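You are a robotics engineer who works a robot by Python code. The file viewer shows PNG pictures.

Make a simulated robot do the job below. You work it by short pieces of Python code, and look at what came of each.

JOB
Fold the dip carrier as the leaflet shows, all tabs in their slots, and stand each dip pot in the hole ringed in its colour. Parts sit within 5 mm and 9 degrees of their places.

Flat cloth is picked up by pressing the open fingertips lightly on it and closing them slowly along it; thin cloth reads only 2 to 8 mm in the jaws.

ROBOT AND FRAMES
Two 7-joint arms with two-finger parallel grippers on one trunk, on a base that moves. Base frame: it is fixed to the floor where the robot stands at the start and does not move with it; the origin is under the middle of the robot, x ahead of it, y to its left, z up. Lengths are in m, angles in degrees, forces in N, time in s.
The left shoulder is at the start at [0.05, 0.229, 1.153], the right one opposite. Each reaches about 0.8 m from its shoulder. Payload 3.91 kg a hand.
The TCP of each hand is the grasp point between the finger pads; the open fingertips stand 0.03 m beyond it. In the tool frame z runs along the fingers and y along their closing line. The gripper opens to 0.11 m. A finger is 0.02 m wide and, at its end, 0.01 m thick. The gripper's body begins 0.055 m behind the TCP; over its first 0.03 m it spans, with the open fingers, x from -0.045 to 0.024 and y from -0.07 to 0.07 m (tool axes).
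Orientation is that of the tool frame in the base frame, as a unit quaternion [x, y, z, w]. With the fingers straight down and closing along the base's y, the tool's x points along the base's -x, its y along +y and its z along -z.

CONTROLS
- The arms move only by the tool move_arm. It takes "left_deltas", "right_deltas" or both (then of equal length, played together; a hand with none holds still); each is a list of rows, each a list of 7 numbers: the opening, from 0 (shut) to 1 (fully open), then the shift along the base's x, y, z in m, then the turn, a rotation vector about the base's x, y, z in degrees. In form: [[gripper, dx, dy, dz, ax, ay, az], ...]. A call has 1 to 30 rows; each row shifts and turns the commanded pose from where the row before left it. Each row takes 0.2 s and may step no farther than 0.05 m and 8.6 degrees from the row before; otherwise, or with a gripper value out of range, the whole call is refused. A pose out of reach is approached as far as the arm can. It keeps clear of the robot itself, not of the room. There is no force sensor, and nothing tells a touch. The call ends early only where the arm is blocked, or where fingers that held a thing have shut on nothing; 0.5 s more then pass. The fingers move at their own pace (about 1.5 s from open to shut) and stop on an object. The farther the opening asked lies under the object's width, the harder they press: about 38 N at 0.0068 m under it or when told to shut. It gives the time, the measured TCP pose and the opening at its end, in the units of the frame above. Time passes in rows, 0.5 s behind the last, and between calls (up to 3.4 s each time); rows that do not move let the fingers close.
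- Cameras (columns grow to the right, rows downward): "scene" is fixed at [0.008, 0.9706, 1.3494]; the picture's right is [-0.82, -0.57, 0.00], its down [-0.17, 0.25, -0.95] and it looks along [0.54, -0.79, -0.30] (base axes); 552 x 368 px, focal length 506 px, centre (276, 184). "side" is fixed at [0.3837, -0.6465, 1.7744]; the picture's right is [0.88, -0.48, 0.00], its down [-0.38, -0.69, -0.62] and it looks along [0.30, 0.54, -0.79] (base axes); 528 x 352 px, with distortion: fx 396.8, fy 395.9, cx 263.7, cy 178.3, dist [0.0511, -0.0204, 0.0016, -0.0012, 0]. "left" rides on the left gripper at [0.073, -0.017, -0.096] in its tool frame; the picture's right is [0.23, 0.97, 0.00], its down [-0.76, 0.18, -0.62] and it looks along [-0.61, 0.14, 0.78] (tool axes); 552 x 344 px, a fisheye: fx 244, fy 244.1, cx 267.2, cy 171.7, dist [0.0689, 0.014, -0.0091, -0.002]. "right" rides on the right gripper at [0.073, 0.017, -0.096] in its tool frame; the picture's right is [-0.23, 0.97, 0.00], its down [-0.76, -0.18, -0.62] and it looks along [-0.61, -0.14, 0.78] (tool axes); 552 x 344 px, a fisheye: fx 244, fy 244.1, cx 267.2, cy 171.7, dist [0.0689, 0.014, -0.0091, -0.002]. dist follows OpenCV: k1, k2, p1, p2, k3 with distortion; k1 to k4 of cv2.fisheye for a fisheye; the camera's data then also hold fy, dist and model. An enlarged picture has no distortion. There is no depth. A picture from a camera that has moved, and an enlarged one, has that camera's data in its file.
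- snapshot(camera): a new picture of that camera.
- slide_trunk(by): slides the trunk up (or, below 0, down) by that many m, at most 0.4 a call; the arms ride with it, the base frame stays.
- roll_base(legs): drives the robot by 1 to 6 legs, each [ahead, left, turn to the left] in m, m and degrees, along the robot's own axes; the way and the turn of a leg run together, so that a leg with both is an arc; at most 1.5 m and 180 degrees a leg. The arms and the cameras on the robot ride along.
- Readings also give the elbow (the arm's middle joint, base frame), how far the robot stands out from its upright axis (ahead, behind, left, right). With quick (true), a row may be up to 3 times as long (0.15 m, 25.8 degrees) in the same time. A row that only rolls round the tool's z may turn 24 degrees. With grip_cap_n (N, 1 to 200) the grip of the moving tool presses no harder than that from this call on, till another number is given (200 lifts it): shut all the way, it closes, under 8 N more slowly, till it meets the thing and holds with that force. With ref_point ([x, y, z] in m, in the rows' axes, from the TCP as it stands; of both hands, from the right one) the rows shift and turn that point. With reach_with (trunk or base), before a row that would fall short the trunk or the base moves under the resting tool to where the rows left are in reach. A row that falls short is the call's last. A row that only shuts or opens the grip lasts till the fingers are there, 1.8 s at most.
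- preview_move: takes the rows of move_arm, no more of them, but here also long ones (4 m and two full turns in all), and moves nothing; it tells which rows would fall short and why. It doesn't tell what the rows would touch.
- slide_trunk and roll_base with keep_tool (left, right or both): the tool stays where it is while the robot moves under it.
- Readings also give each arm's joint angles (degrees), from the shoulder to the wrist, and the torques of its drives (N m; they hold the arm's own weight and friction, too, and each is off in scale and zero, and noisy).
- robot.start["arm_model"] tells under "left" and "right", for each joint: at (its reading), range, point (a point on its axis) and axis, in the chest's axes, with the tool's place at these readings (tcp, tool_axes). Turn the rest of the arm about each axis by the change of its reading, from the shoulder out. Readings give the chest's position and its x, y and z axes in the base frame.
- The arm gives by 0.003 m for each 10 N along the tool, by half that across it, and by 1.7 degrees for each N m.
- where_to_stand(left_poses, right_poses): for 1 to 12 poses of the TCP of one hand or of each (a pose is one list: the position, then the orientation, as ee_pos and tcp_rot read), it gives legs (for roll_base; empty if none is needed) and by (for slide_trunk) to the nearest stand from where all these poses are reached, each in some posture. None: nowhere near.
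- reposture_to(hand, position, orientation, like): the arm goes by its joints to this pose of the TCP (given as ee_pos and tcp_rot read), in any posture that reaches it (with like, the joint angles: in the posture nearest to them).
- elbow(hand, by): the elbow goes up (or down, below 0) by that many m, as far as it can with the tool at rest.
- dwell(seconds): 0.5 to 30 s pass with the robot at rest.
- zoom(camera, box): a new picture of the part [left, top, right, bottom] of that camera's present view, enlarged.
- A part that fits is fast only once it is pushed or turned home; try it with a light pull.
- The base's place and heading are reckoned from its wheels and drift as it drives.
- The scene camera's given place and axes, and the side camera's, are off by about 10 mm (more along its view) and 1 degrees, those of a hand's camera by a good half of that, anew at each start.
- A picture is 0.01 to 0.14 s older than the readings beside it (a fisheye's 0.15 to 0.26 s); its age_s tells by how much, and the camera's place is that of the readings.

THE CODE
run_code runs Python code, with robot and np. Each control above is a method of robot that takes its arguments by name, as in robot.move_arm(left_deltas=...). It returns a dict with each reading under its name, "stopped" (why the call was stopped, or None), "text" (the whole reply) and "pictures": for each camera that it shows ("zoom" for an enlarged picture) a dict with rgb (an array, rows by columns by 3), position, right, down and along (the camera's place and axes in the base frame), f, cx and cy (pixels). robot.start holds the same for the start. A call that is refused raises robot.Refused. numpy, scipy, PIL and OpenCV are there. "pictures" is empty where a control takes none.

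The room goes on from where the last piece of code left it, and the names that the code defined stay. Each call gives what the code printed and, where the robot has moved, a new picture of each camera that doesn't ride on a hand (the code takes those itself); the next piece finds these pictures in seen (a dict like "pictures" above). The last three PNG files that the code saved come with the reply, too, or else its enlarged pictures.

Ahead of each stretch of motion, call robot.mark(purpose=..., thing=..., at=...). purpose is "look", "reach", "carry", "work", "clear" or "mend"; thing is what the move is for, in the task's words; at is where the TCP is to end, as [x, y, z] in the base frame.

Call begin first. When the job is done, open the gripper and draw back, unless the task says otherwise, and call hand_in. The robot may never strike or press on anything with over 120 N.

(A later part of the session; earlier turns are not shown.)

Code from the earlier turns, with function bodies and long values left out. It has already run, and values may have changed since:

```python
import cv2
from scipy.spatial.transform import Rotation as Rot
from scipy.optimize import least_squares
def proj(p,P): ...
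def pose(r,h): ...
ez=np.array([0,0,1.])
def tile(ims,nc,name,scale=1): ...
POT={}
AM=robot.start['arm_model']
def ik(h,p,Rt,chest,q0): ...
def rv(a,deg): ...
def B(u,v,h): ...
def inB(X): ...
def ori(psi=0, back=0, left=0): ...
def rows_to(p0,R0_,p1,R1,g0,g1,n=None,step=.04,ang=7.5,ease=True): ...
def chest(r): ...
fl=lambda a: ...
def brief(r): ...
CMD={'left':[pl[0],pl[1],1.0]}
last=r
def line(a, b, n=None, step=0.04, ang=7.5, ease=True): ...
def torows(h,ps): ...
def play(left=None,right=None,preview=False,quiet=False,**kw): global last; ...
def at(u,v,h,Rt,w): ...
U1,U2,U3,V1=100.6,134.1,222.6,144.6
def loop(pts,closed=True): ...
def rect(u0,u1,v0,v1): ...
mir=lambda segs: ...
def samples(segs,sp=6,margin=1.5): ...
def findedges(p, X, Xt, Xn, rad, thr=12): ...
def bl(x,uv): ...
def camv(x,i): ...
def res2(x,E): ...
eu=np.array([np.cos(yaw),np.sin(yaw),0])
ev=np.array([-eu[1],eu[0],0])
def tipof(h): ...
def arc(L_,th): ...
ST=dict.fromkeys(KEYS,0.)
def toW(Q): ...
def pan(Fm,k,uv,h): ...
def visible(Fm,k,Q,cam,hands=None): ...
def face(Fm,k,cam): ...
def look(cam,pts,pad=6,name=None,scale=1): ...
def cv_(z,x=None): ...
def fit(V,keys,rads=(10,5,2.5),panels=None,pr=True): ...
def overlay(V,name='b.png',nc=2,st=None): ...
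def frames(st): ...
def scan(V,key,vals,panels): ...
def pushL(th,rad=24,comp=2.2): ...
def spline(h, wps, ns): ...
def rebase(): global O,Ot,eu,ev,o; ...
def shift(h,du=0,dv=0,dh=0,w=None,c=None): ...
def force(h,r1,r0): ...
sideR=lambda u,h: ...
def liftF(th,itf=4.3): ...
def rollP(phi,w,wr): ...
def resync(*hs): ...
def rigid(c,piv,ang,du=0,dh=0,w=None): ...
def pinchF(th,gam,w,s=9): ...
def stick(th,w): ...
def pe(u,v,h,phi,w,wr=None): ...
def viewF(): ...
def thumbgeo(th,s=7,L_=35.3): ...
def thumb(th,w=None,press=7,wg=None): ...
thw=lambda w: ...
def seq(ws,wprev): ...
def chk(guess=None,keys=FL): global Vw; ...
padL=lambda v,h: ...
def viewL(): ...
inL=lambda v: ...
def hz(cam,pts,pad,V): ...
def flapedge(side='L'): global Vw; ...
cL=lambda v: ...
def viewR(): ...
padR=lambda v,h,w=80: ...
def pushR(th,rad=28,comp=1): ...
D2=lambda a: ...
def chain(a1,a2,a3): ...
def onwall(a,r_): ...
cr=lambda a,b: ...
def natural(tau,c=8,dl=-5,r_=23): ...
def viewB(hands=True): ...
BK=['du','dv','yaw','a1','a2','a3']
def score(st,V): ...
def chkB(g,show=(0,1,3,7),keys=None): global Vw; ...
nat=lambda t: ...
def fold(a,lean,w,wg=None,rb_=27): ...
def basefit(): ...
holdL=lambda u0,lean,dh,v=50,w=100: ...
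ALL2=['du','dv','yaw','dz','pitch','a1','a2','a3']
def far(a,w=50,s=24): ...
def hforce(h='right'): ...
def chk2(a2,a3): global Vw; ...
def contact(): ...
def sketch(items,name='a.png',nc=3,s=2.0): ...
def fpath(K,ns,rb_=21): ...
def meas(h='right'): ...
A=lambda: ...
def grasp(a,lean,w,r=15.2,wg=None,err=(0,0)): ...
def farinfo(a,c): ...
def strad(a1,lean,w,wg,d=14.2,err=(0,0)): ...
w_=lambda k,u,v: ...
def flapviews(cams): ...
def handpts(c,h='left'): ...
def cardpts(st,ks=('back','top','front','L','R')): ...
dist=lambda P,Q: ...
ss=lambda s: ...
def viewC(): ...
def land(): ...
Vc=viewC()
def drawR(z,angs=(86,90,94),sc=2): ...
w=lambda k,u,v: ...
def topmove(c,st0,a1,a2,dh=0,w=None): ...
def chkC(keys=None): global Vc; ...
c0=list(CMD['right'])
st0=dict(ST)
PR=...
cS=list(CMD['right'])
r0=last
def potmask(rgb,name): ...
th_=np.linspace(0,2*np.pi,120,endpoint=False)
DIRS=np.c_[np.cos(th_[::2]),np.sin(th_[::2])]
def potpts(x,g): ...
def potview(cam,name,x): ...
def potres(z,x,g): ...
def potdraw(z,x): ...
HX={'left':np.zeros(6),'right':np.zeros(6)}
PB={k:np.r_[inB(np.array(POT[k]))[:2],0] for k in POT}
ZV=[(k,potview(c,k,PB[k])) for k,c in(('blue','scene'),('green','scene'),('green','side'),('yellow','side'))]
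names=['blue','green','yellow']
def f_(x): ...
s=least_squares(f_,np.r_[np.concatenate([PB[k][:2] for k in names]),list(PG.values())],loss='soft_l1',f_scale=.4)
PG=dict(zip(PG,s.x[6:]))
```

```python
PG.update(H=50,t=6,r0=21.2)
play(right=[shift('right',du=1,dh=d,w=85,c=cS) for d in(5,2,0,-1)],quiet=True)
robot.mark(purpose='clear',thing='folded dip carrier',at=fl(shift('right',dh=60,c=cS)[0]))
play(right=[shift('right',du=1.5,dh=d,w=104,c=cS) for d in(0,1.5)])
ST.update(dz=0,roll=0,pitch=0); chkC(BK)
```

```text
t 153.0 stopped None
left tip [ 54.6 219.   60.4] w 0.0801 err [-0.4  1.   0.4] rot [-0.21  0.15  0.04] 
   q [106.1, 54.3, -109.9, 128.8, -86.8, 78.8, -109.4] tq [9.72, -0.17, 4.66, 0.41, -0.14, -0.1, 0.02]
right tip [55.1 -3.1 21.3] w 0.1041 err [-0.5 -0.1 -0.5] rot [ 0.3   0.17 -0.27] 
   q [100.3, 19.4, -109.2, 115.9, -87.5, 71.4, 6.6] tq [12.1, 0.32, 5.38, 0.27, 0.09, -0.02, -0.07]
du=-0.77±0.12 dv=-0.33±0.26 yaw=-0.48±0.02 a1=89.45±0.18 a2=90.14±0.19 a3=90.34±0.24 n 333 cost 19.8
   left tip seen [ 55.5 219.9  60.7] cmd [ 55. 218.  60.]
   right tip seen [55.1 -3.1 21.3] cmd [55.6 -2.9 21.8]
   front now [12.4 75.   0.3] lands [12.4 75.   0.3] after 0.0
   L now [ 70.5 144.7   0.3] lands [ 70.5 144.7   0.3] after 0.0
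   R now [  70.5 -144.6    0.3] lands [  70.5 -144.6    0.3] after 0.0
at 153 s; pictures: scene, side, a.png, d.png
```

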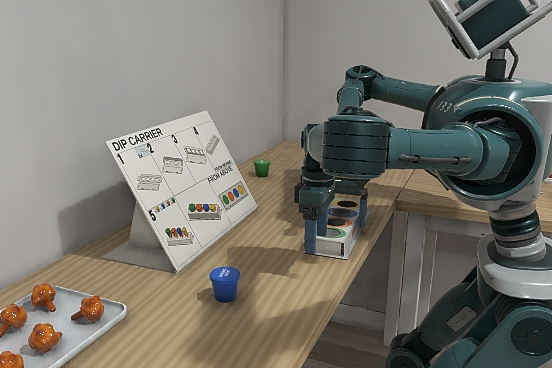

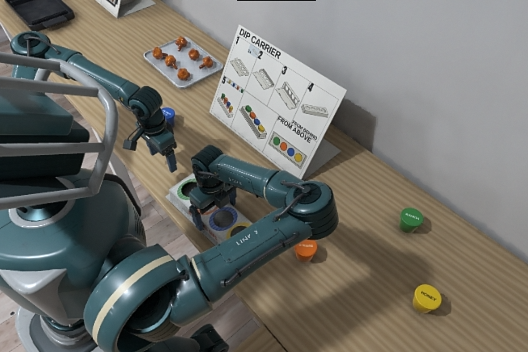

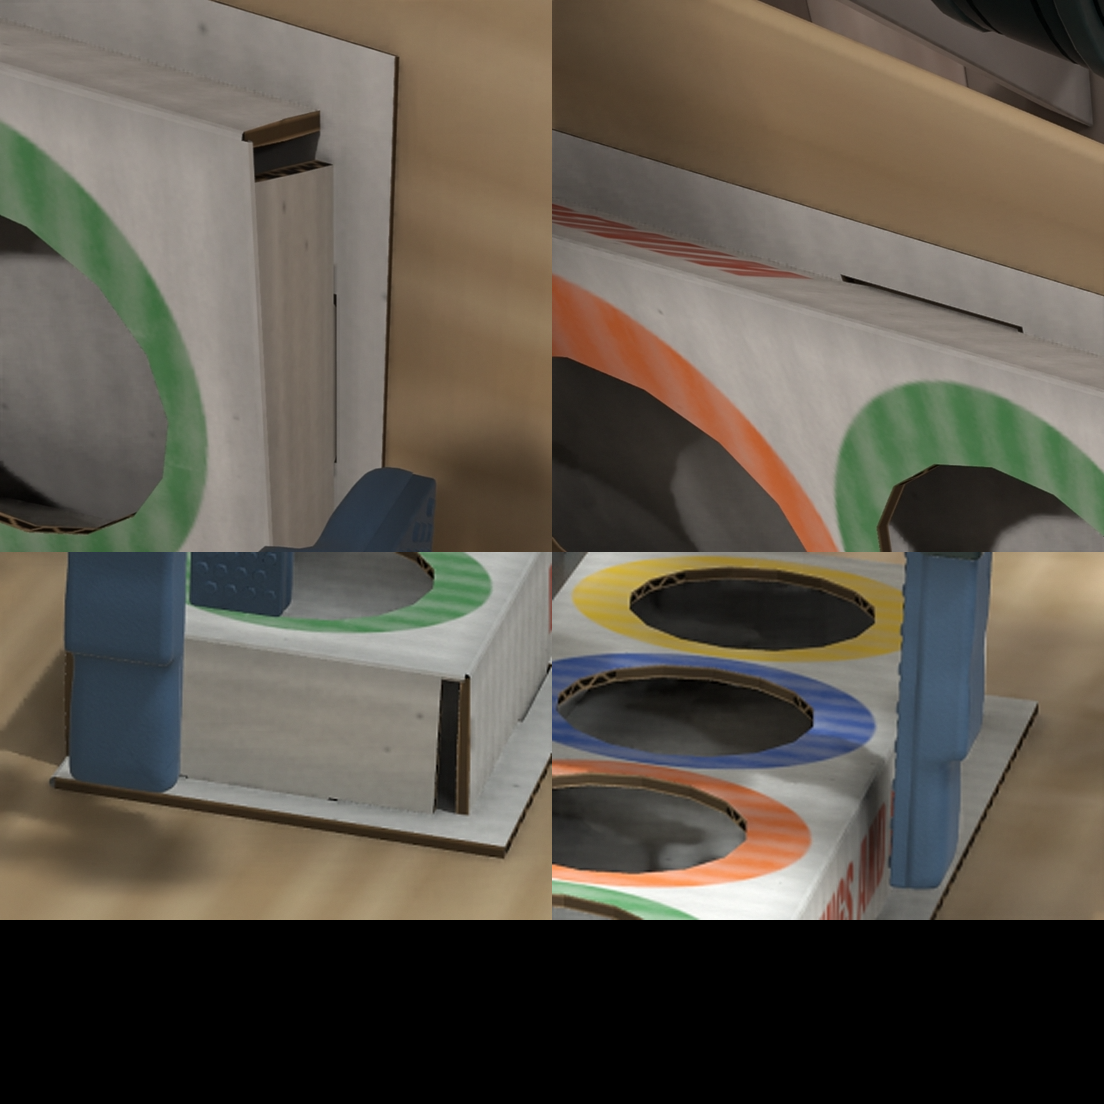

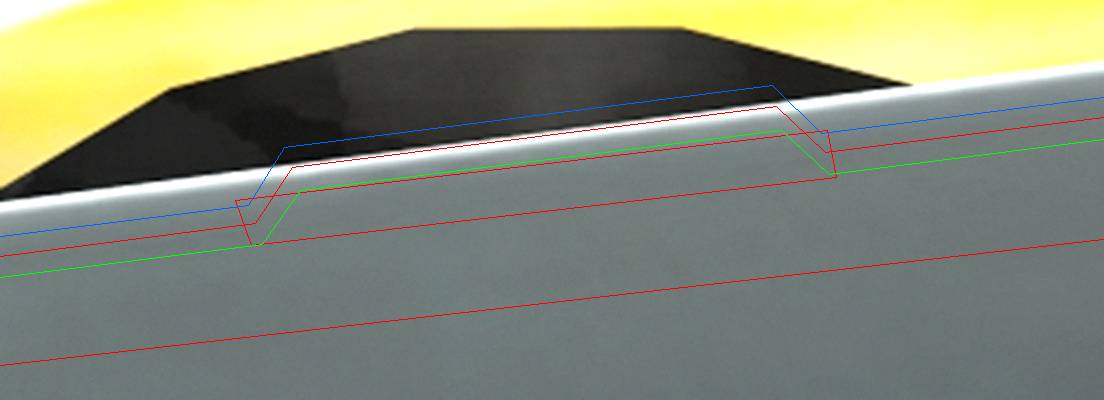

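```python
def holes():
    Fm=frames(ST); return {k:pan(Fm,'top',[((U2+U3)/2,v)],0)[0] for k,v in(('green',102.4),('orange',34.1),('blue',-34.1),('yellow',-102.4))}
HO=holes(); print(HO)
oriP=lambda psi,lean=0:rv(ez,psi)*ori(0,lean)
def onpot(x,Rt,w,dh=0,s=6.5,back=0):
    # x = pot's foot centre; the finger line meets the pot's axis at the lid rim
    z=np.array([eu,ev,ez])@Rt.apply([0,0,1]); q=np.array([x[0],x[1],47+dh])+z*(s-back); return at(*q,Rt,w)
RG=oriP(-15,25)
WR=[at(56,-8,62,ori(-88),104),at(95,-225,92,oriP(-35,4),80),onpot(PB['green'],RG,80,dh=8,s=5.5,back=32)]
PRg=spline('right',WR,[3,9,11]); PLb=spline('left',[at(120,305,82,ori(0),80),onpot(PB['blue'],ori(0),80,dh=32)],[6,6])
play(left=PLb,right=PRg+[onpot(PB['green'],RG,80,s=5.5)],preview=True)
print([round(dist(handpts(c,'right'),cardpts(ST))) for c in PRg[:8]])
play(right=[onpot(HO['green'],oriP(0,25),80,dh=50),onpot(HO['green'],oriP(0,25),80,dh=3)],preview=True)
ch=chest(last)
for h,c in(('right',onpot(PB['green'],RG,80,s=5.5)),('right',onpot(HO['green'],oriP(-15,25),80,dh=3)),('right',onpot(HO['green'],oriP(10,25),80,dh=3)),('left',onpot(HO['blue'],ori(0),80,dh=3)),('left',onpot(PB['blue'],ori(0),80)),('right',onpot(PB['yellow'],ori(-60),80)),('right',onpot(PB['yellow'],ori(-60),80,dh=50))):
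    q,e,el=ik(h,c[0],c[1],ch,np.array(last[h+'_joint angles'])); print(h,q.round(0),round(e,2),inB(el).round(0))
print(AM['right']['range'])
```

```text
{'green': array([ 56.76317984, 101.59092099,  36.81953469]), 'orange': array([56.19499371, 33.2932844 , 36.81953469]), 'blue': array([ 55.62763947, -34.90435566,  36.81953469]), 'yellow': array([  55.05945334, -103.20199225,   36.81953469])}
every row is in reach
[27, 30, 37, 33, 37, 42, 45, 49]
every row is in reach
right [  94.   41. -110.   53.  -90.   56. -149.] 0.01 [  22. -397.  299.]
right [ 109.  -11. -111.  107.  -97.   78.  -45.] 0.0 [  55. -128.  381.]
right [ 113.   -6. -114.  115. -104.   67.  -63.] 0.0 [  56. -156.  398.]
left [  99.    4. -103.  103.  -84.   76.  -85.] 0.0 [ 62. 258. 333.]
left [ 102.   60. -111.   91.  -84.   79. -152.] 0.0 [-84. 508. 316.]
right [  96.   60. -107.   53.  -80.   82. -127.] 0.01 [ -51. -469.  299.]
right [ 102.   61. -107.   53.  -81.   88. -126.] 0.01 [ -53. -469.  317.]
[[-66.0, 170.0], [-23.0, 147.0], [-147.0, 147.0], [2.0, 144.0], [-164.0, 164.0], [-115.0, 115.0], [-172.0, 172.0]]
at 153 s; pictures: scene, side
```

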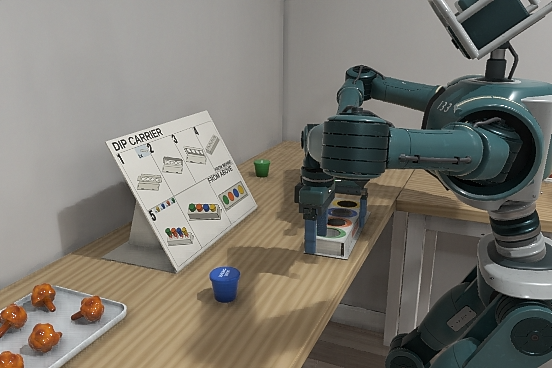

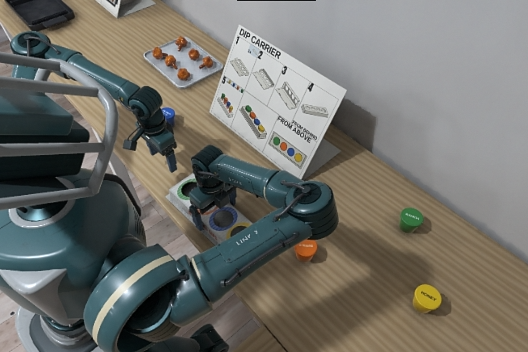

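```python
PRg[3][2]=PRg[4][2]=104/110
robot.mark(purpose='reach',thing='green dip pot (right hand) and blue dip pot (left hand)',at=fl(onpot(PB['green'],RG,80,s=5.5)[0]))
play(left=PLb,right=PRg[:12])
Fm=frames(ST); w=lambda k,u,v:toW(pan(Fm,k,[(u,v)],1.5))[0]
Z=[look('right',[w('base',0,-156),w('base',100,-156),w('top',222,-130),w('top',134,-130)],3),look('right',[w('base',0,-50),w('base',0,-100),w('top',222,-50),w('top',222,-100)],4),look('scene',[w('top',134,144),w('base',0,156),w('base',100,156),w('top',222,144)],5),potview('left','blue',PB['blue'])]
tile([z for z in Z[:3] if z is not None]+[potdraw(Z[3],PB['blue'])],2,'a.png')
```

```text
t 155.8 stopped None
left tip [185.6 387.9  71.7] w 0.0801 err [-0.3 -0.3 -0.8] rot [-0.23  0.03 -0.07] 
   q [105.3, 60.3, -111.5, 91.5, -82.4, 81.7, -152.7] tq [11.03, -1.95, 5.95, -0.06, -0.19, -0.09, 0.05]
right tip [  94.1 -226.    89.4] w 0.0803 err [-0.9 -1.  -2.6] rot [-0.06  0.21 -0.29] 
   q [110.9, 62.7, -110.5, 126.4, -87.2, 83.8, -80.8] tq [8.79, -3.4, 4.77, -0.46, -0.08, 0.03, 0.0]
at 156 s; pictures: scene, side, a.png
```

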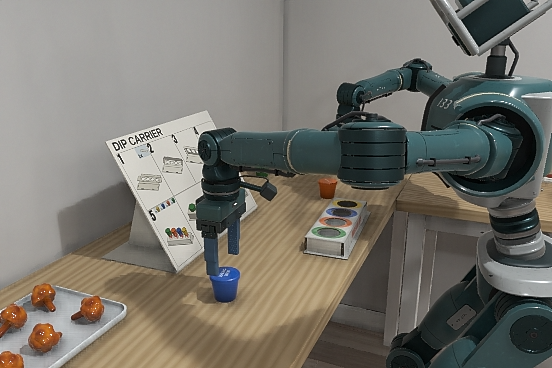

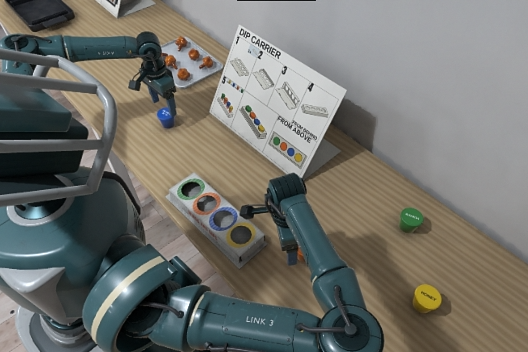

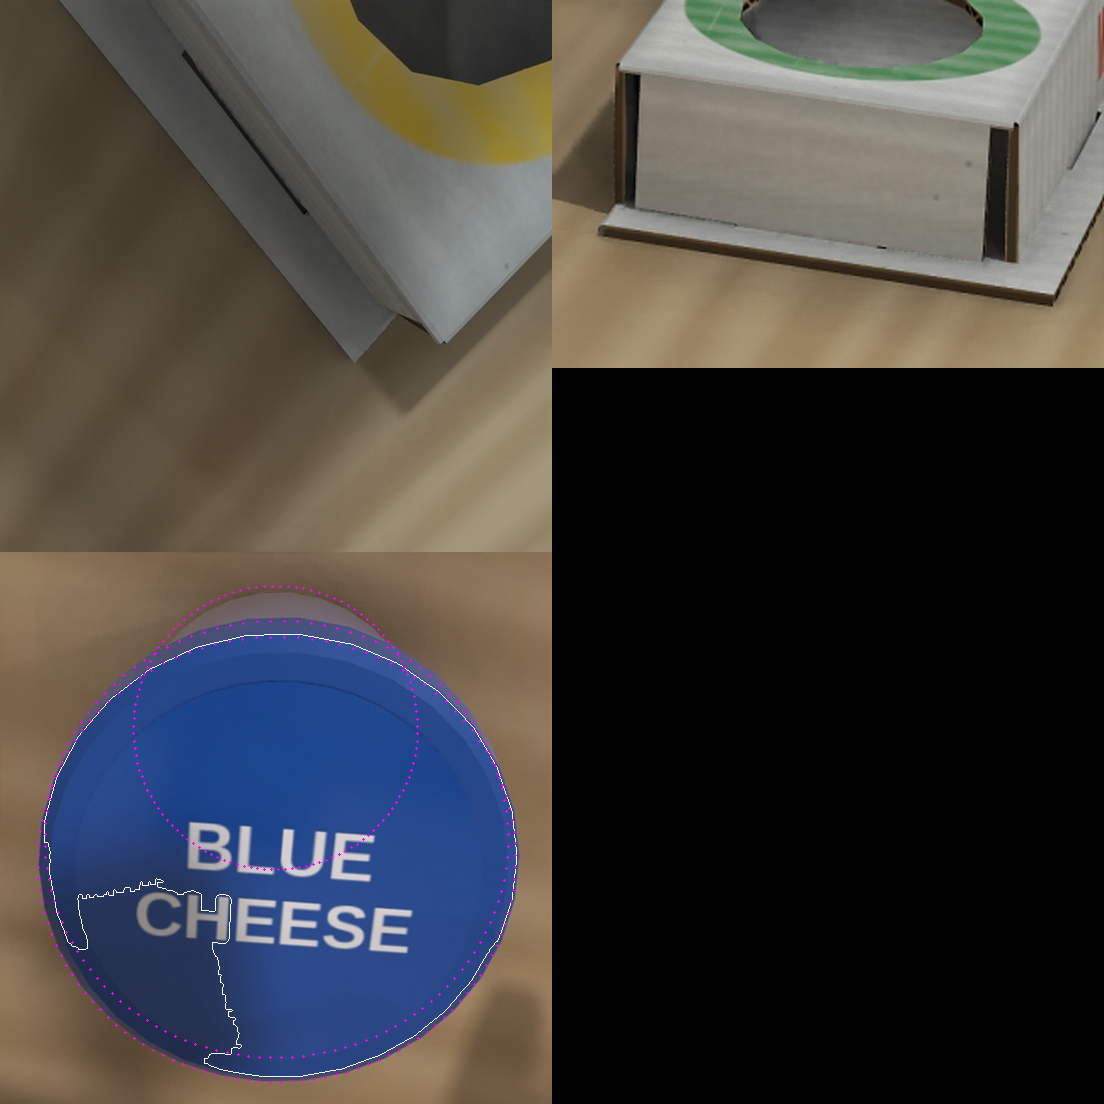

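```python
def viewD():
    Fm=frames(ST); w=lambda k,u,v:toW(pan(Fm,k,[(u,v)],1.5))[0]
    return [look('side',[w('base',0,-156),w('base',100,-156),w('base',0,-50),w('top',134,-70)],3),look('side',[w('base',0,156),w('base',0,50),w('top',134,144),w('top',134,50)],3),look('scene',[w('top',134,60),w('base',0,156),w('base',100,156),w('base',0,50)],3),look('scene',[w('top',134,-144),w('base',0,-156),w('base',0,0),w('top',134,0)],3)]
Vd=viewD(); fit(Vd,BK,(8,4,2)); HO=holes(); print(HO)
tile(Vd,2,'a.png',1.3)
def potedge(zs,x,free=(0,1),pr=True):
    x=np.array(x,float); free=list(free)
    for rad in(2.5,1.2,.6):
        E=[]
        for z in zs:
            p=cv_(z); X=potpts(x,PG); uv=proj(p,X); k=p['f']/np.linalg.norm(X[0]-p['position'])/1000
            idx=cv2.convexHull(uv.astype(np.float32),returnPoints=False)[:,0]; im=cv2.GaussianBlur(z['rgb'].astype(np.float32),(0,0),1.2)
            tg=uv[idx//120*120+(idx+1)%120]-uv[idx//120*120+(idx-1)%120]; n=np.c_[tg[:,1],-tg[:,0]]; n/=np.linalg.norm(n,axis=1)[:,None]
            t=np.arange(-rad*k-1,rad*k+1.1,.5); S=(uv[idx][:,None]+t[None,:,None]*n[:,None]).astype(np.float32)
            g=np.linalg.norm(np.gradient(cv2.remap(im,S[...,0],S[...,1],cv2.INTER_LINEAR),axis=1),axis=2); j=g.argmax(1); ok=(j>0)&(j<len(t)-1)&(g.max(1)>2)
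            E.append((p,idx[ok],(uv[idx]+t[j][:,None]*n)[ok],n[ok],k))
        def res(y):
            xx=x.copy(); xx[free]=y; X=potpts(xx,PG); return np.concatenate([((proj(p,X[i])-f)*n).sum(1)/k for p,i,f,n,k in E])
        s=least_squares(res,x[free],loss='cauchy',f_scale=rad/3); x[free]=s.x
    if pr: print(x.round(1),'n',len(s.fun),'med',np.median(abs(s.fun)).round(2))
    return x
pv=lambda cam,x:look(cam,potpts(np.array(x,float),PG)[::10],6)
def pdraw(z,x):
    im=z['rgb'].copy()
    for u,v in proj(cv_(z),potpts(x,PG))[::2]: cv2.circle(im,(int(round(u)),int(round(v))),1,(255,0,255),-1)
    return im
zs=[pv('scene',PB['orange']),pv('right',PB['orange'])]
xa=potedge(zs[:1],PB['orange']); xb=potedge(zs[1:],PB['orange']); xbl=potedge([Z[3]],PB['blue'])
tile([pdraw(zs[0],xa),pdraw(zs[1],xb)],2,'b.png')
```

```text
du=-0.78±0.12 dv=-0.11±0.16 yaw=-0.43±0.02 a1=89.32±0.18 a2=90.10±0.22 a3=91.35±0.30 n 314 cost 18.5
{'green': array([ 56.7424981 , 101.86390278,  36.94130164]), 'orange': array([56.23356639, 33.56579893, 36.94130164]), 'blue': array([ 55.72537982, -34.63230769,  36.94130164]), 'yellow': array([  55.21644811, -102.93041153,   36.94130164])}
[ 142.5 -246.7    0. ] n 98 med 0.31
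[ 143.6 -247.9    0. ] n 79 med 0.09
[185.7 388.4   0. ] n 104 med 0.07
at 156 s; pictures: a.png, b.png
```

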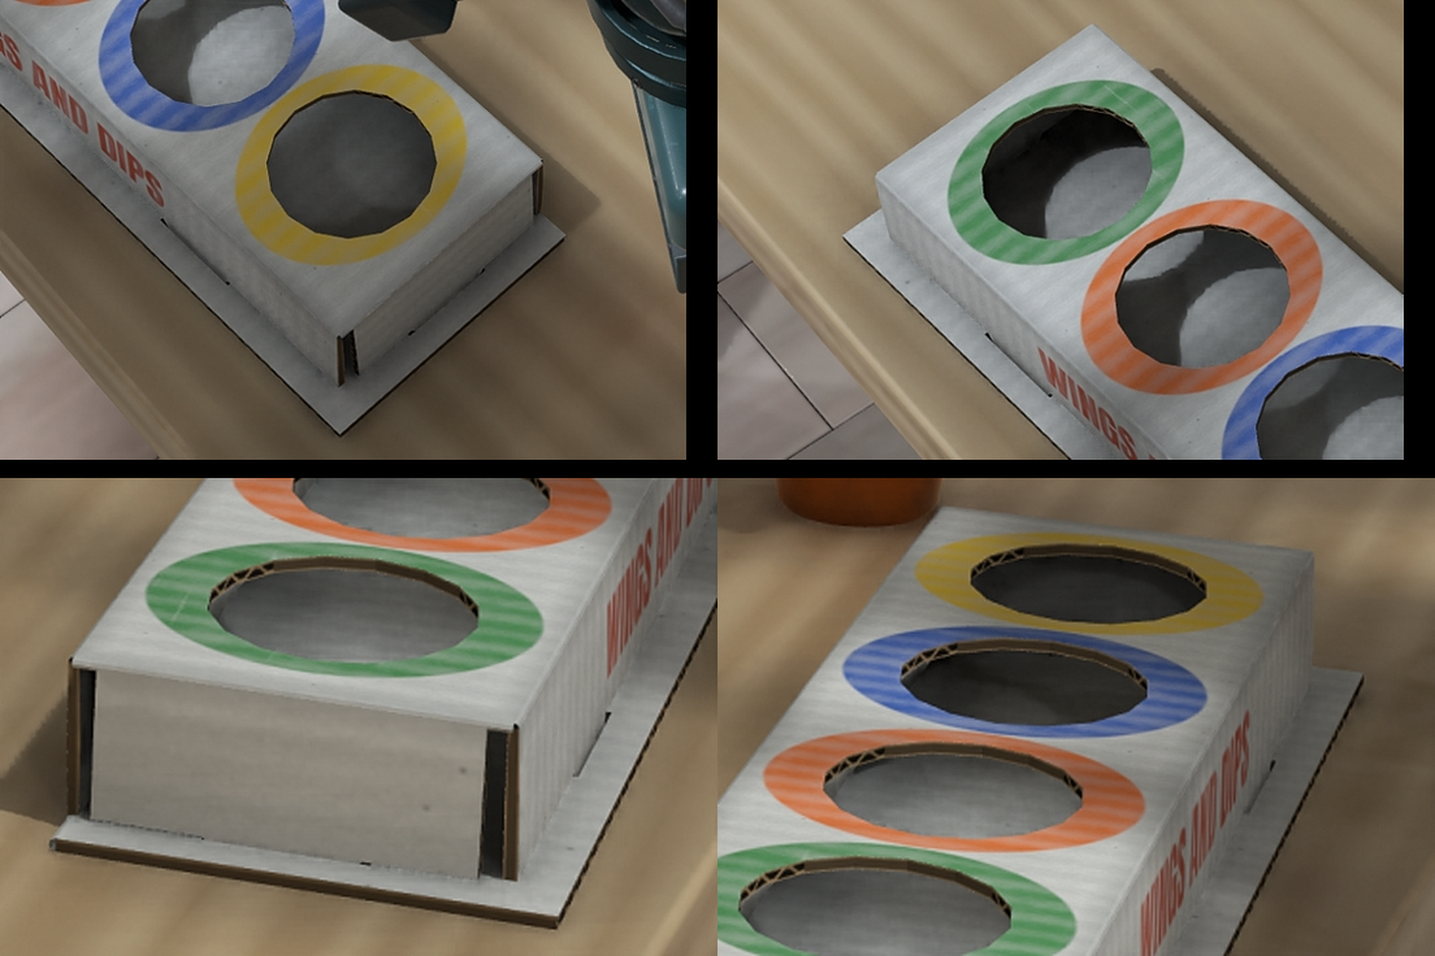

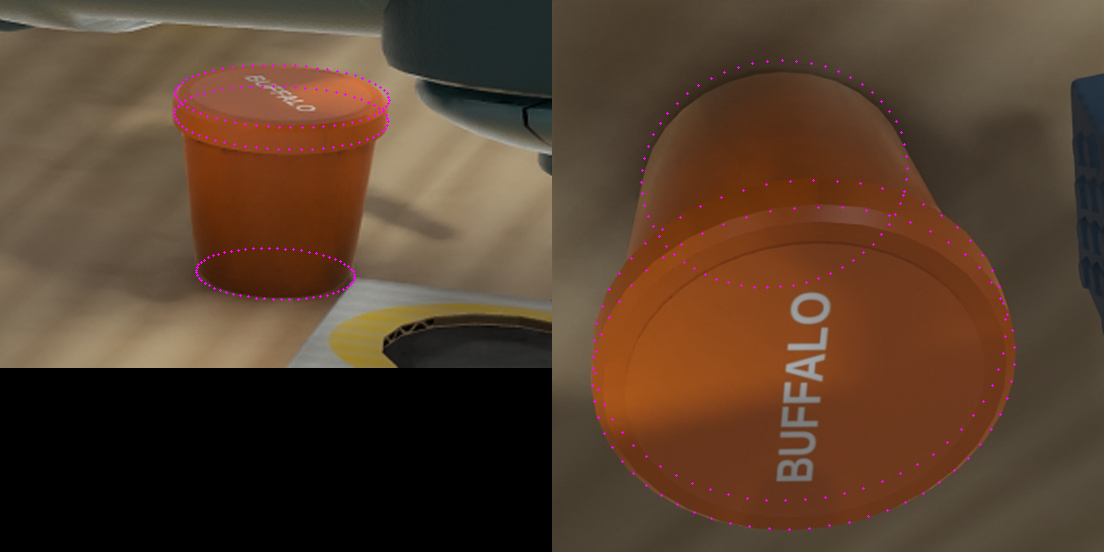

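```python
PB['orange']=np.array([143.2,-247.3,0]); PB['blue']=xbl
gB=onpot(PB['blue'],ori(0),80,s=6)
PL_=line(CMD['left'],gB,5)+[gB]+[shift('left',w=48,c=gB)]*5
PR_=spline('right',[onpot(PB['green'],RG,80,dh=8,s=5.5,back=32)],[12])
for i,c in enumerate(PR_): c[0]=c[0]+ez*.012*np.sin(np.pi*(i+1)/12)
play(left=PL_,right=PR_,grip_cap_n=14)
zs=[pv('left',PB['blue']),pv('right',PB['green'])]
xbl=potedge(zs[:1],PB['blue']); xg=potedge(zs[1:],PB['green']); print(PB['green'])
tile([pdraw(zs[0],xbl),pdraw(zs[1],xg)],2,'b.png')
```

```text
t 158.7 stopped None
left tip [186.3 389.2  39.9] w 0.057 err [ 0.6  0.8 -1.1] rot [-0.02 -0.11  0.04] 
   q [101.7, 60.0, -112.2, 91.4, -84.4, 77.8, -152.3] tq [11.71, -0.89, 5.87, 0.29, -0.17, -0.15, -0.04]
right tip [ 390.8 -381.4   77.6] w 0.0803 err [-0.7 -1.6 -1.4] rot [-0.1   0.07 -0.25] 
   q [97.1, 45.2, -107.7, 59.5, -93.3, 60.6, -145.5] tq [14.64, -1.27, 4.6, -0.6, -0.24, -0.43, 0.01]
[184.4 389.2   0. ] n 90 med 0.1
[ 404.4 -381.1    0. ] n 73 med 0.12
[ 402.27821321 -382.69442451    0.        ]
at 159 s; pictures: scene, side, b.png
```

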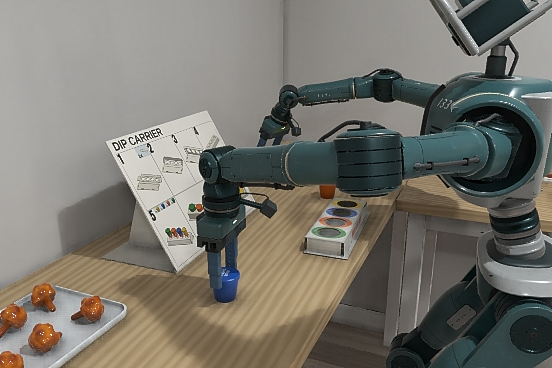

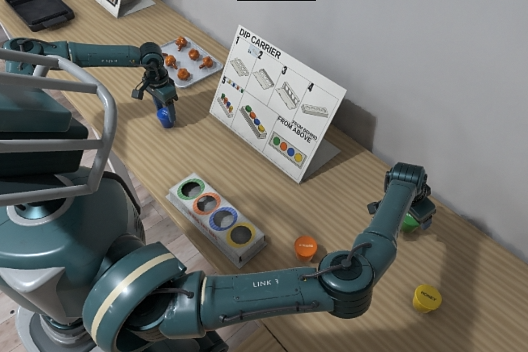

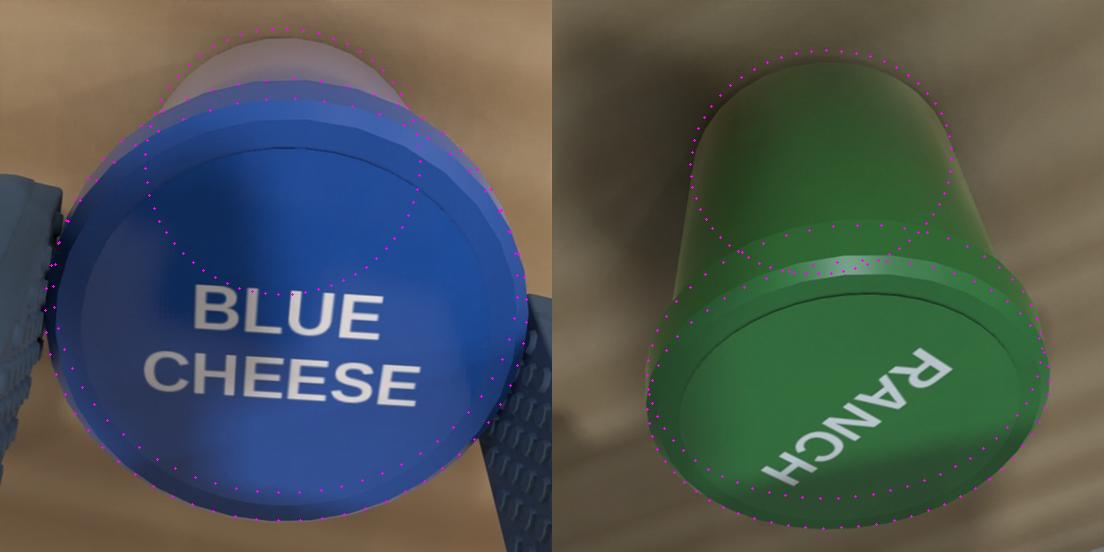

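```python
tipof=lambda h:inB(pose(last,h)[0]+pose(last,h)[1].apply([0,0,.03]))
offB=tipof('left')-xbl; print(offB)
PB['green']=(xg*2+PB['green'])/3
def over(k,off,Rt,hb,w=48): return at(*(np.r_[HO[k][:2],hb]+off),Rt,w)
robot.mark(purpose='carry',thing='blue dip pot, to the hole ringed in blue',at=fl(over('blue',offB,ori(0),3)[0]))
PL_=spline('left',[shift('left',du=-4,dv=-10,dh=38),at(125,215,108,ori(0),48),shift('left',du=1,dv=8,c=over('blue',offB,ori(0),60)),over('blue',offB,ori(0),44)],[3,6,8,3])
gG=onpot(PB['green'],RG,80,s=5)
PR_=line(CMD['right'],gG,6)+[gG]*2+[shift('right',w=48,c=gG)]*5
play(left=PL_,right=PR_)
def chkpot(h,k,off,cams=('scene','side')):
    x=tipof(h)-off; zs=[pv(c,x) for c in cams]+[pv(h,x)]
    print('expected',x.round(1),'hole',HO[k].round(1)); xs=potedge(zs[:-1],x,(0,1,2)); xh=potedge(zs[-1:],x)
    tile([pdraw(z,xs) for z in zs[:-1]]+[pdraw(zs[-1],xh),robot.snapshot(camera=h)['pictures'][h]],2,'b.png'); return xs
xs=chkpot('left','blue',offB)
z=pv('right',PB['green']); xg=potedge([z],PB['green']); offG=tipof('right')-xg; print(offG); tile([pdraw(z,xg)],1,'a.png')
```

```text
[ 1.87573779  0.05254359 39.91467013]
t 163.3 stopped None
left tip [ 57.3 -35.7  83.7] w 0.0556 err [-0.3 -1.2 -0.2] rot [-0.02 -0.11  0.04] 
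   q [104.6, 4.5, -102.1, 103.1, -78.0, 76.4, -86.3] tq [11.86, 2.13, 5.89, -0.31, -0.21, -0.16, 0.0]
right tip [ 405.9 -383.2   42.6] w 0.0554 err [ 0.1 -1.   0.1] rot [-0.18  0.09 -0.39] 
   q [91.8, 41.3, -107.1, 52.0, -92.2, 56.6, -148.3] tq [14.97, -0.81, 4.39, -1.06, -0.1, -0.34, -0.07]
expected [ 55.5 -35.8  43.8] hole [ 55.7 -34.6  36.9]
[ 56.9 -35.4  43.9] n 97 med 0.14
[ 55.3 -34.8  43.8] n 71 med 0.13
[ 404.2 -382.     0. ] n 99 med 0.31
[ 1.66081778 -1.27007435 42.61594228]
at 163 s; pictures: scene, side, b.png, a.png
```

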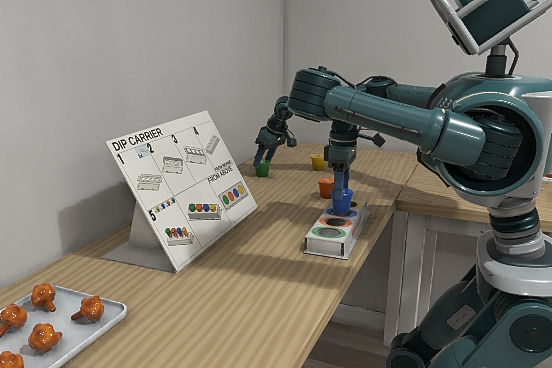

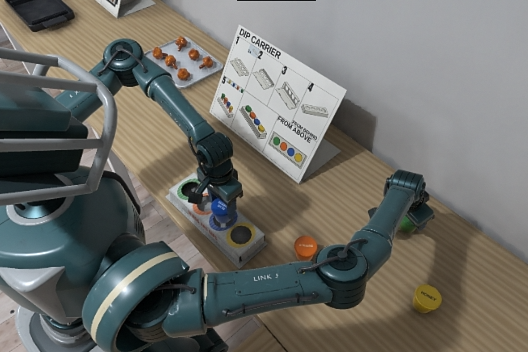

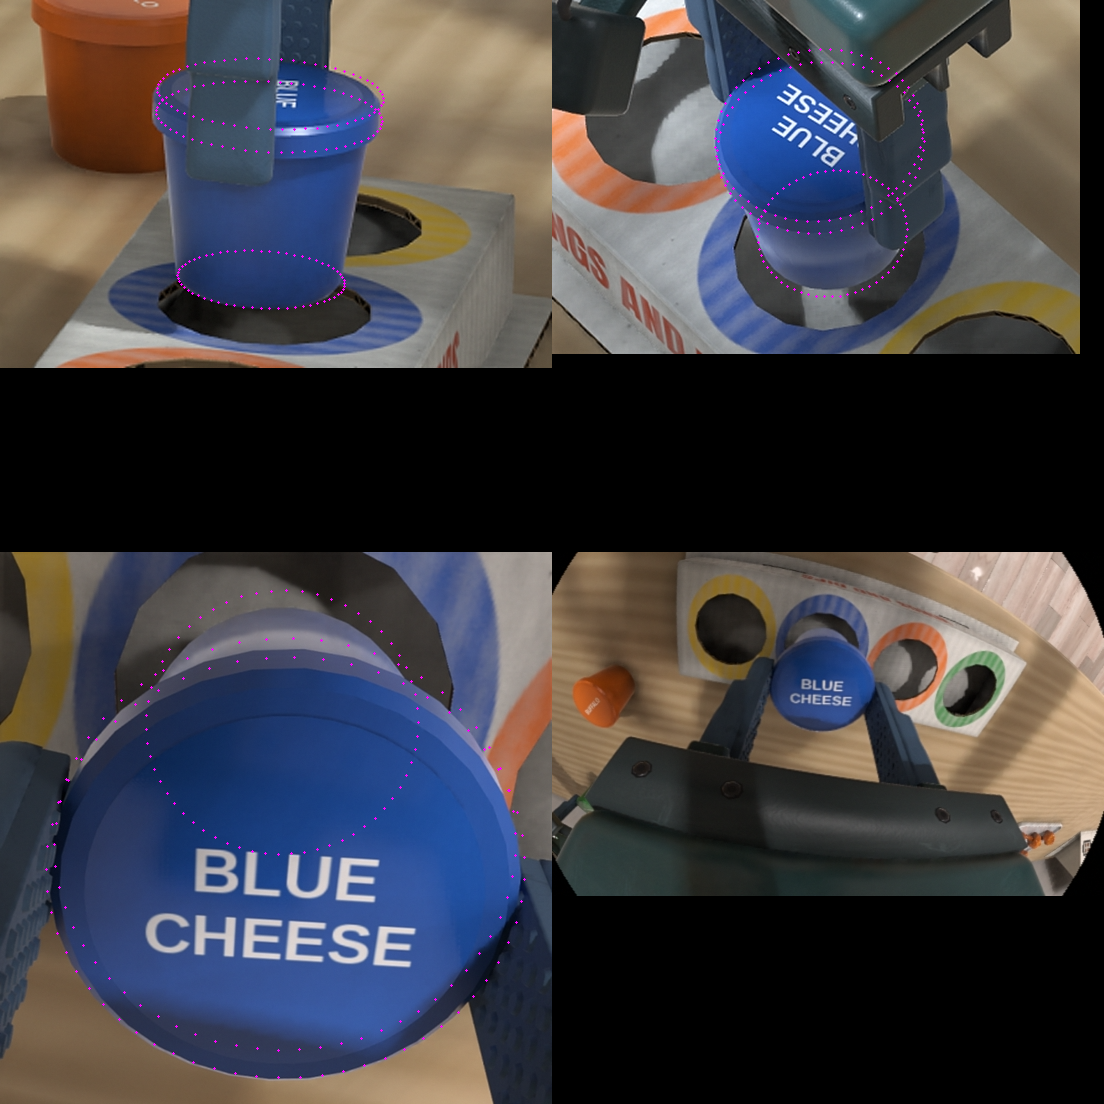

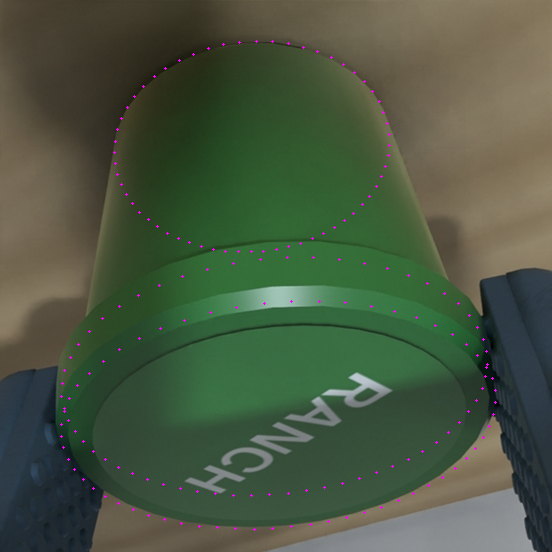

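```python
dB=shift('left',du=-1,dv=.5,c=over('blue',offB,ori(0),2.8))
play(left=line(CMD['left'],dB,6)+[dB])
xs=chkpot('left','blue',offB)
```

```text
t 164.7 stopped None
left tip [ 56.5 -33.5  42.7] w 0.0556 err [-0.1  0.5  0. ] rot [-0.02 -0.11  0.04] 
   q [100.8, 3.7, -105.9, 103.3, -82.7, 73.0, -85.0] tq [11.15, 0.94, 5.41, 0.03, -0.2, -0.18, 0.03]
right tip [ 405.8 -383.3   42.6] w 0.0554 err [ 0.  -1.1  0.1] rot [-0.18  0.09 -0.39] 
   q [91.8, 41.3, -107.1, 52.0, -92.2, 56.6, -148.3] tq [15.09, -1.26, 4.49, -1.06, -0.16, -0.44, -0.04]
expected [ 54.7 -33.6   2.8] hole [ 55.7 -34.6  36.9]
[ 56.1 -33.6   2.4] n 103 med 0.21
[ 54.1 -33.2   2.8] n 86 med 0.18
at 165 s; pictures: scene, side, b.png
```

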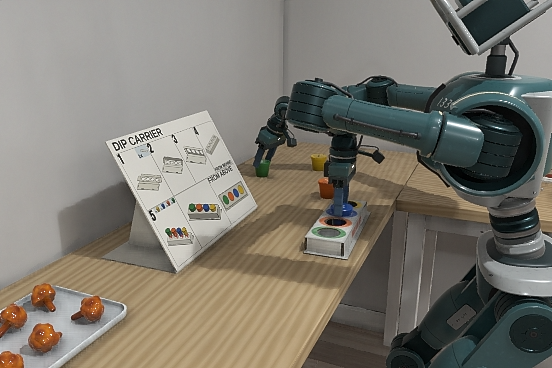

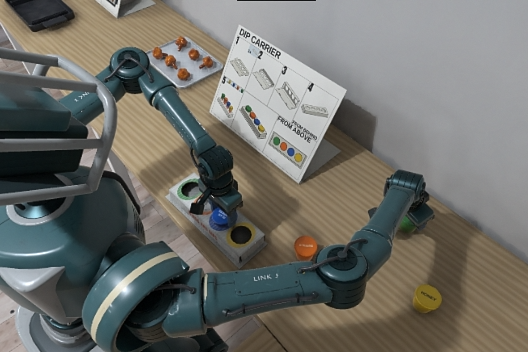

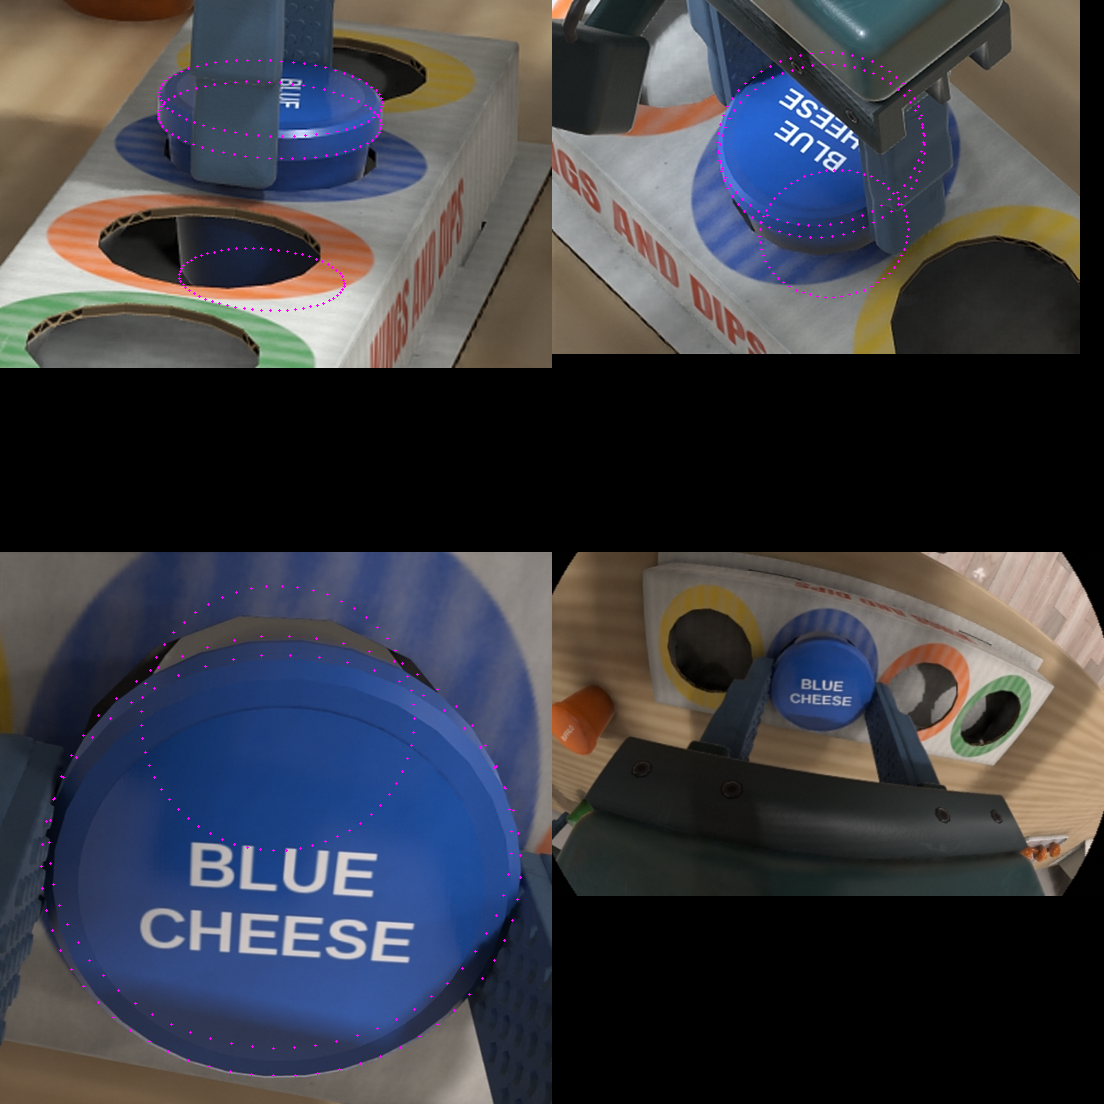

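```python
park=at(150,340,110,ori(0),80)
robot.mark(purpose='clear',thing='blue dip pot',at=fl(park[0]))
PL_=[shift('left',w=76)]*2+spline('left',[shift('left',dv=2,dh=36,w=76),at(85,150,108,ori(0),76),shift('left',w=76,c=park)],[3,6,6])
r=play(left=PL_)
offG2=np.array([2.2,-.3,offG[2]]); RG2=oriP(0,25)
if not r['stopped']:
    PR_=spline('right',[shift('right',du=-14,dv=8,dh=38),at(225,-160,118,oriP(-8,25),48),shift('right',du=6,dv=-6,c=over('green',offG2,RG2,62)),over('green',offG2,RG2,44)],[3,8,9,3])
    play(right=PR_,preview=True)
    robot.mark(purpose='carry',thing='green dip pot, to the hole ringed in green',at=fl(over('green',offG2,RG2,3)[0]))
    play(right=PR_)
    xs=chkpot('right','green',offG2)
```

```text
t 169.0 stopped None
left tip [149.2 341.5 108.6] w 0.0764 err [-0.8  1.5 -1.4] rot [0.   0.   0.04] 
   q [109.0, 61.9, -107.8, 104.2, -81.7, 86.9, -141.3] tq [11.06, -2.07, 5.9, 0.29, -0.23, -0.09, 0.09]
right tip [ 405.8 -383.2   42.6] w 0.0554 err [ 0.  -1.   0.1] rot [-0.18  0.09 -0.39] 
   q [91.9, 41.3, -107.0, 52.0, -92.2, 56.7, -148.3] tq [15.34, -0.99, 4.39, -1.0, -0.18, -0.35, -0.04]
every row is in reach
t 174.1 stopped None
left tip [149.2 341.5 108.6] w 0.0764 err [-0.8  1.5 -1.4] rot [-0.02 -0.11  0.04] 
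   q [108.9, 61.9, -107.9, 104.3, -81.8, 86.8, -141.2] tq [10.99, -1.35, 6.22, 0.12, -0.12, -0.05, -0.03]
right tip [ 57.7 101.2  85.4] w 0.0554 err [-1.2 -0.4 -1.2] rot [ 0.13  0.25 -0.24] 
   q [105.4, -3.0, -102.1, 112.9, -102.9, 83.9, -60.1] tq [11.28, 0.99, 5.53, -0.55, -0.29, 0.23, -0.01]
expected [ 55.5 101.5  42.8] hole [ 56.7 101.9  36.9]
[ 56.7 100.9  45. ] n 121 med 0.11
[ 58.  100.2  42.8] n 120 med 0.33
at 174 s; pictures: scene, side, b.png
```

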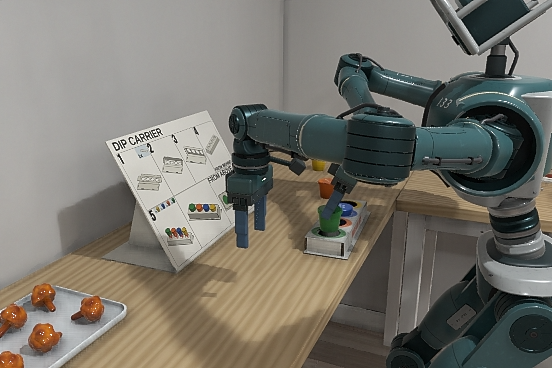

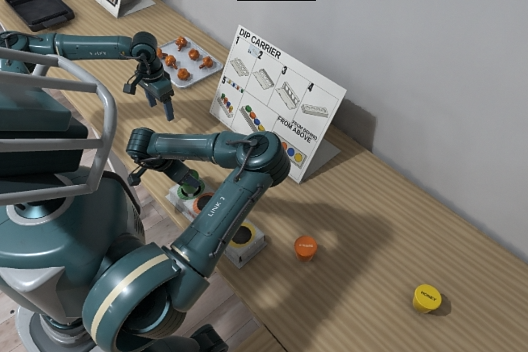

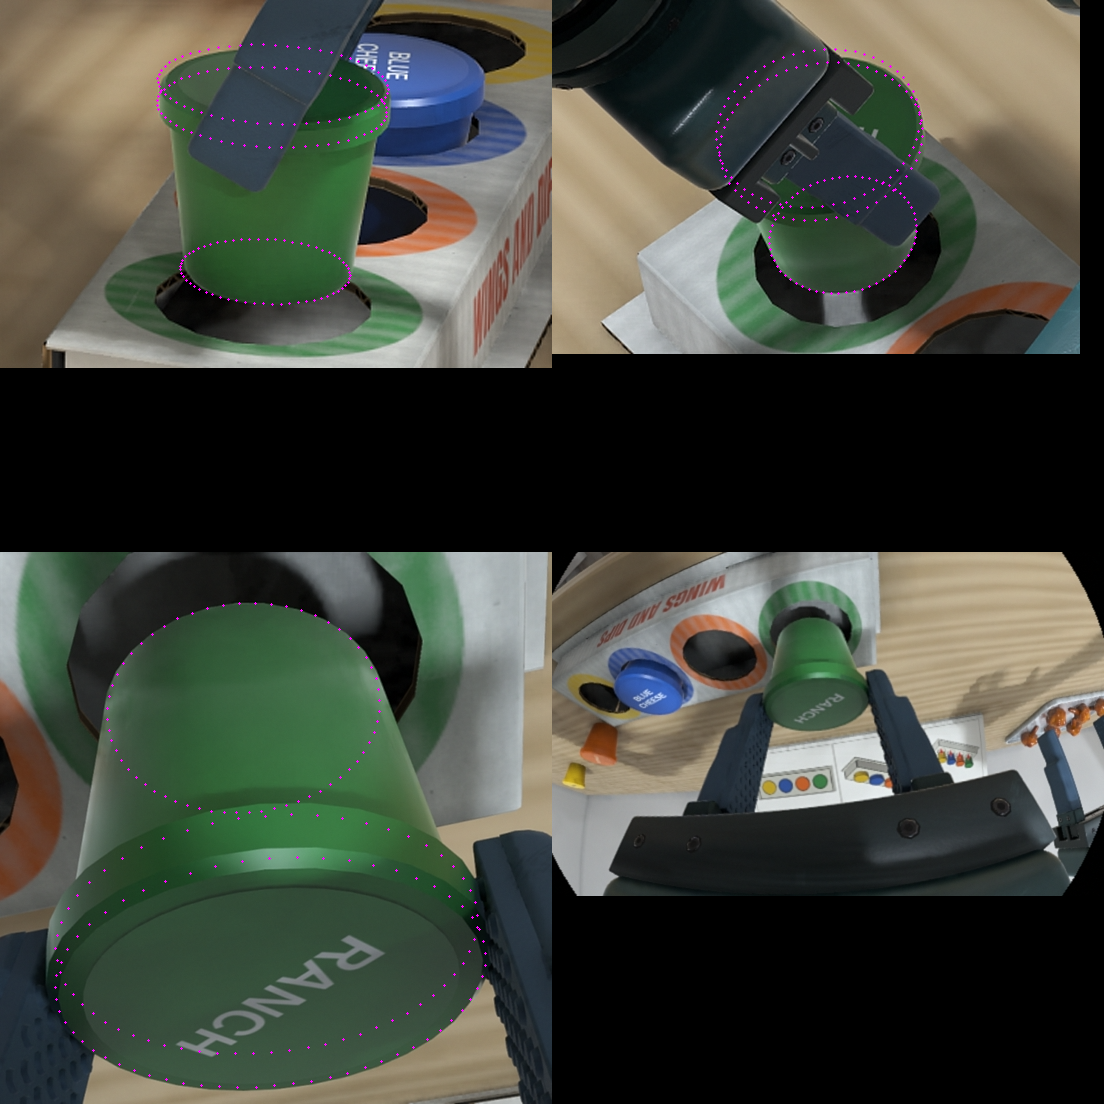

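```python
dG=shift('right',du=-.4,dv=.5,dh=-42.3)
play(right=line(CMD['right'],dG,6)+[dG])
xs=chkpot('right','green',offG2-[1,0,2])
```

```text
t 175.6 stopped None
left tip [149.1 341.6 108.8] w 0.0764 err [-0.9  1.6 -1.2] rot [-0.02 -0.11  0.04] 
   q [108.9, 61.9, -107.9, 104.3, -81.8, 86.8, -141.2] tq [10.26, -1.51, 6.25, -0.09, -0.08, -0.09, -0.04]
right tip [ 59.  101.3  44.4] w 0.0554 err [ 0.4 -0.7  0.1] rot [ 0.12  0.14 -0.25] 
   q [101.4, -4.8, -107.4, 111.9, -108.2, 81.3, -57.6] tq [10.24, 0.31, 4.76, -0.47, -0.27, 0.07, 0.0]
expected [ 57.8 101.6   3.8] hole [ 56.7 101.9  36.9]
[ 56.2 100.8   2.3] n 98 med 0.2
[ 55.  102.1   3.8] n 80 med 0.14
at 176 s; pictures: scene, side, b.png
```

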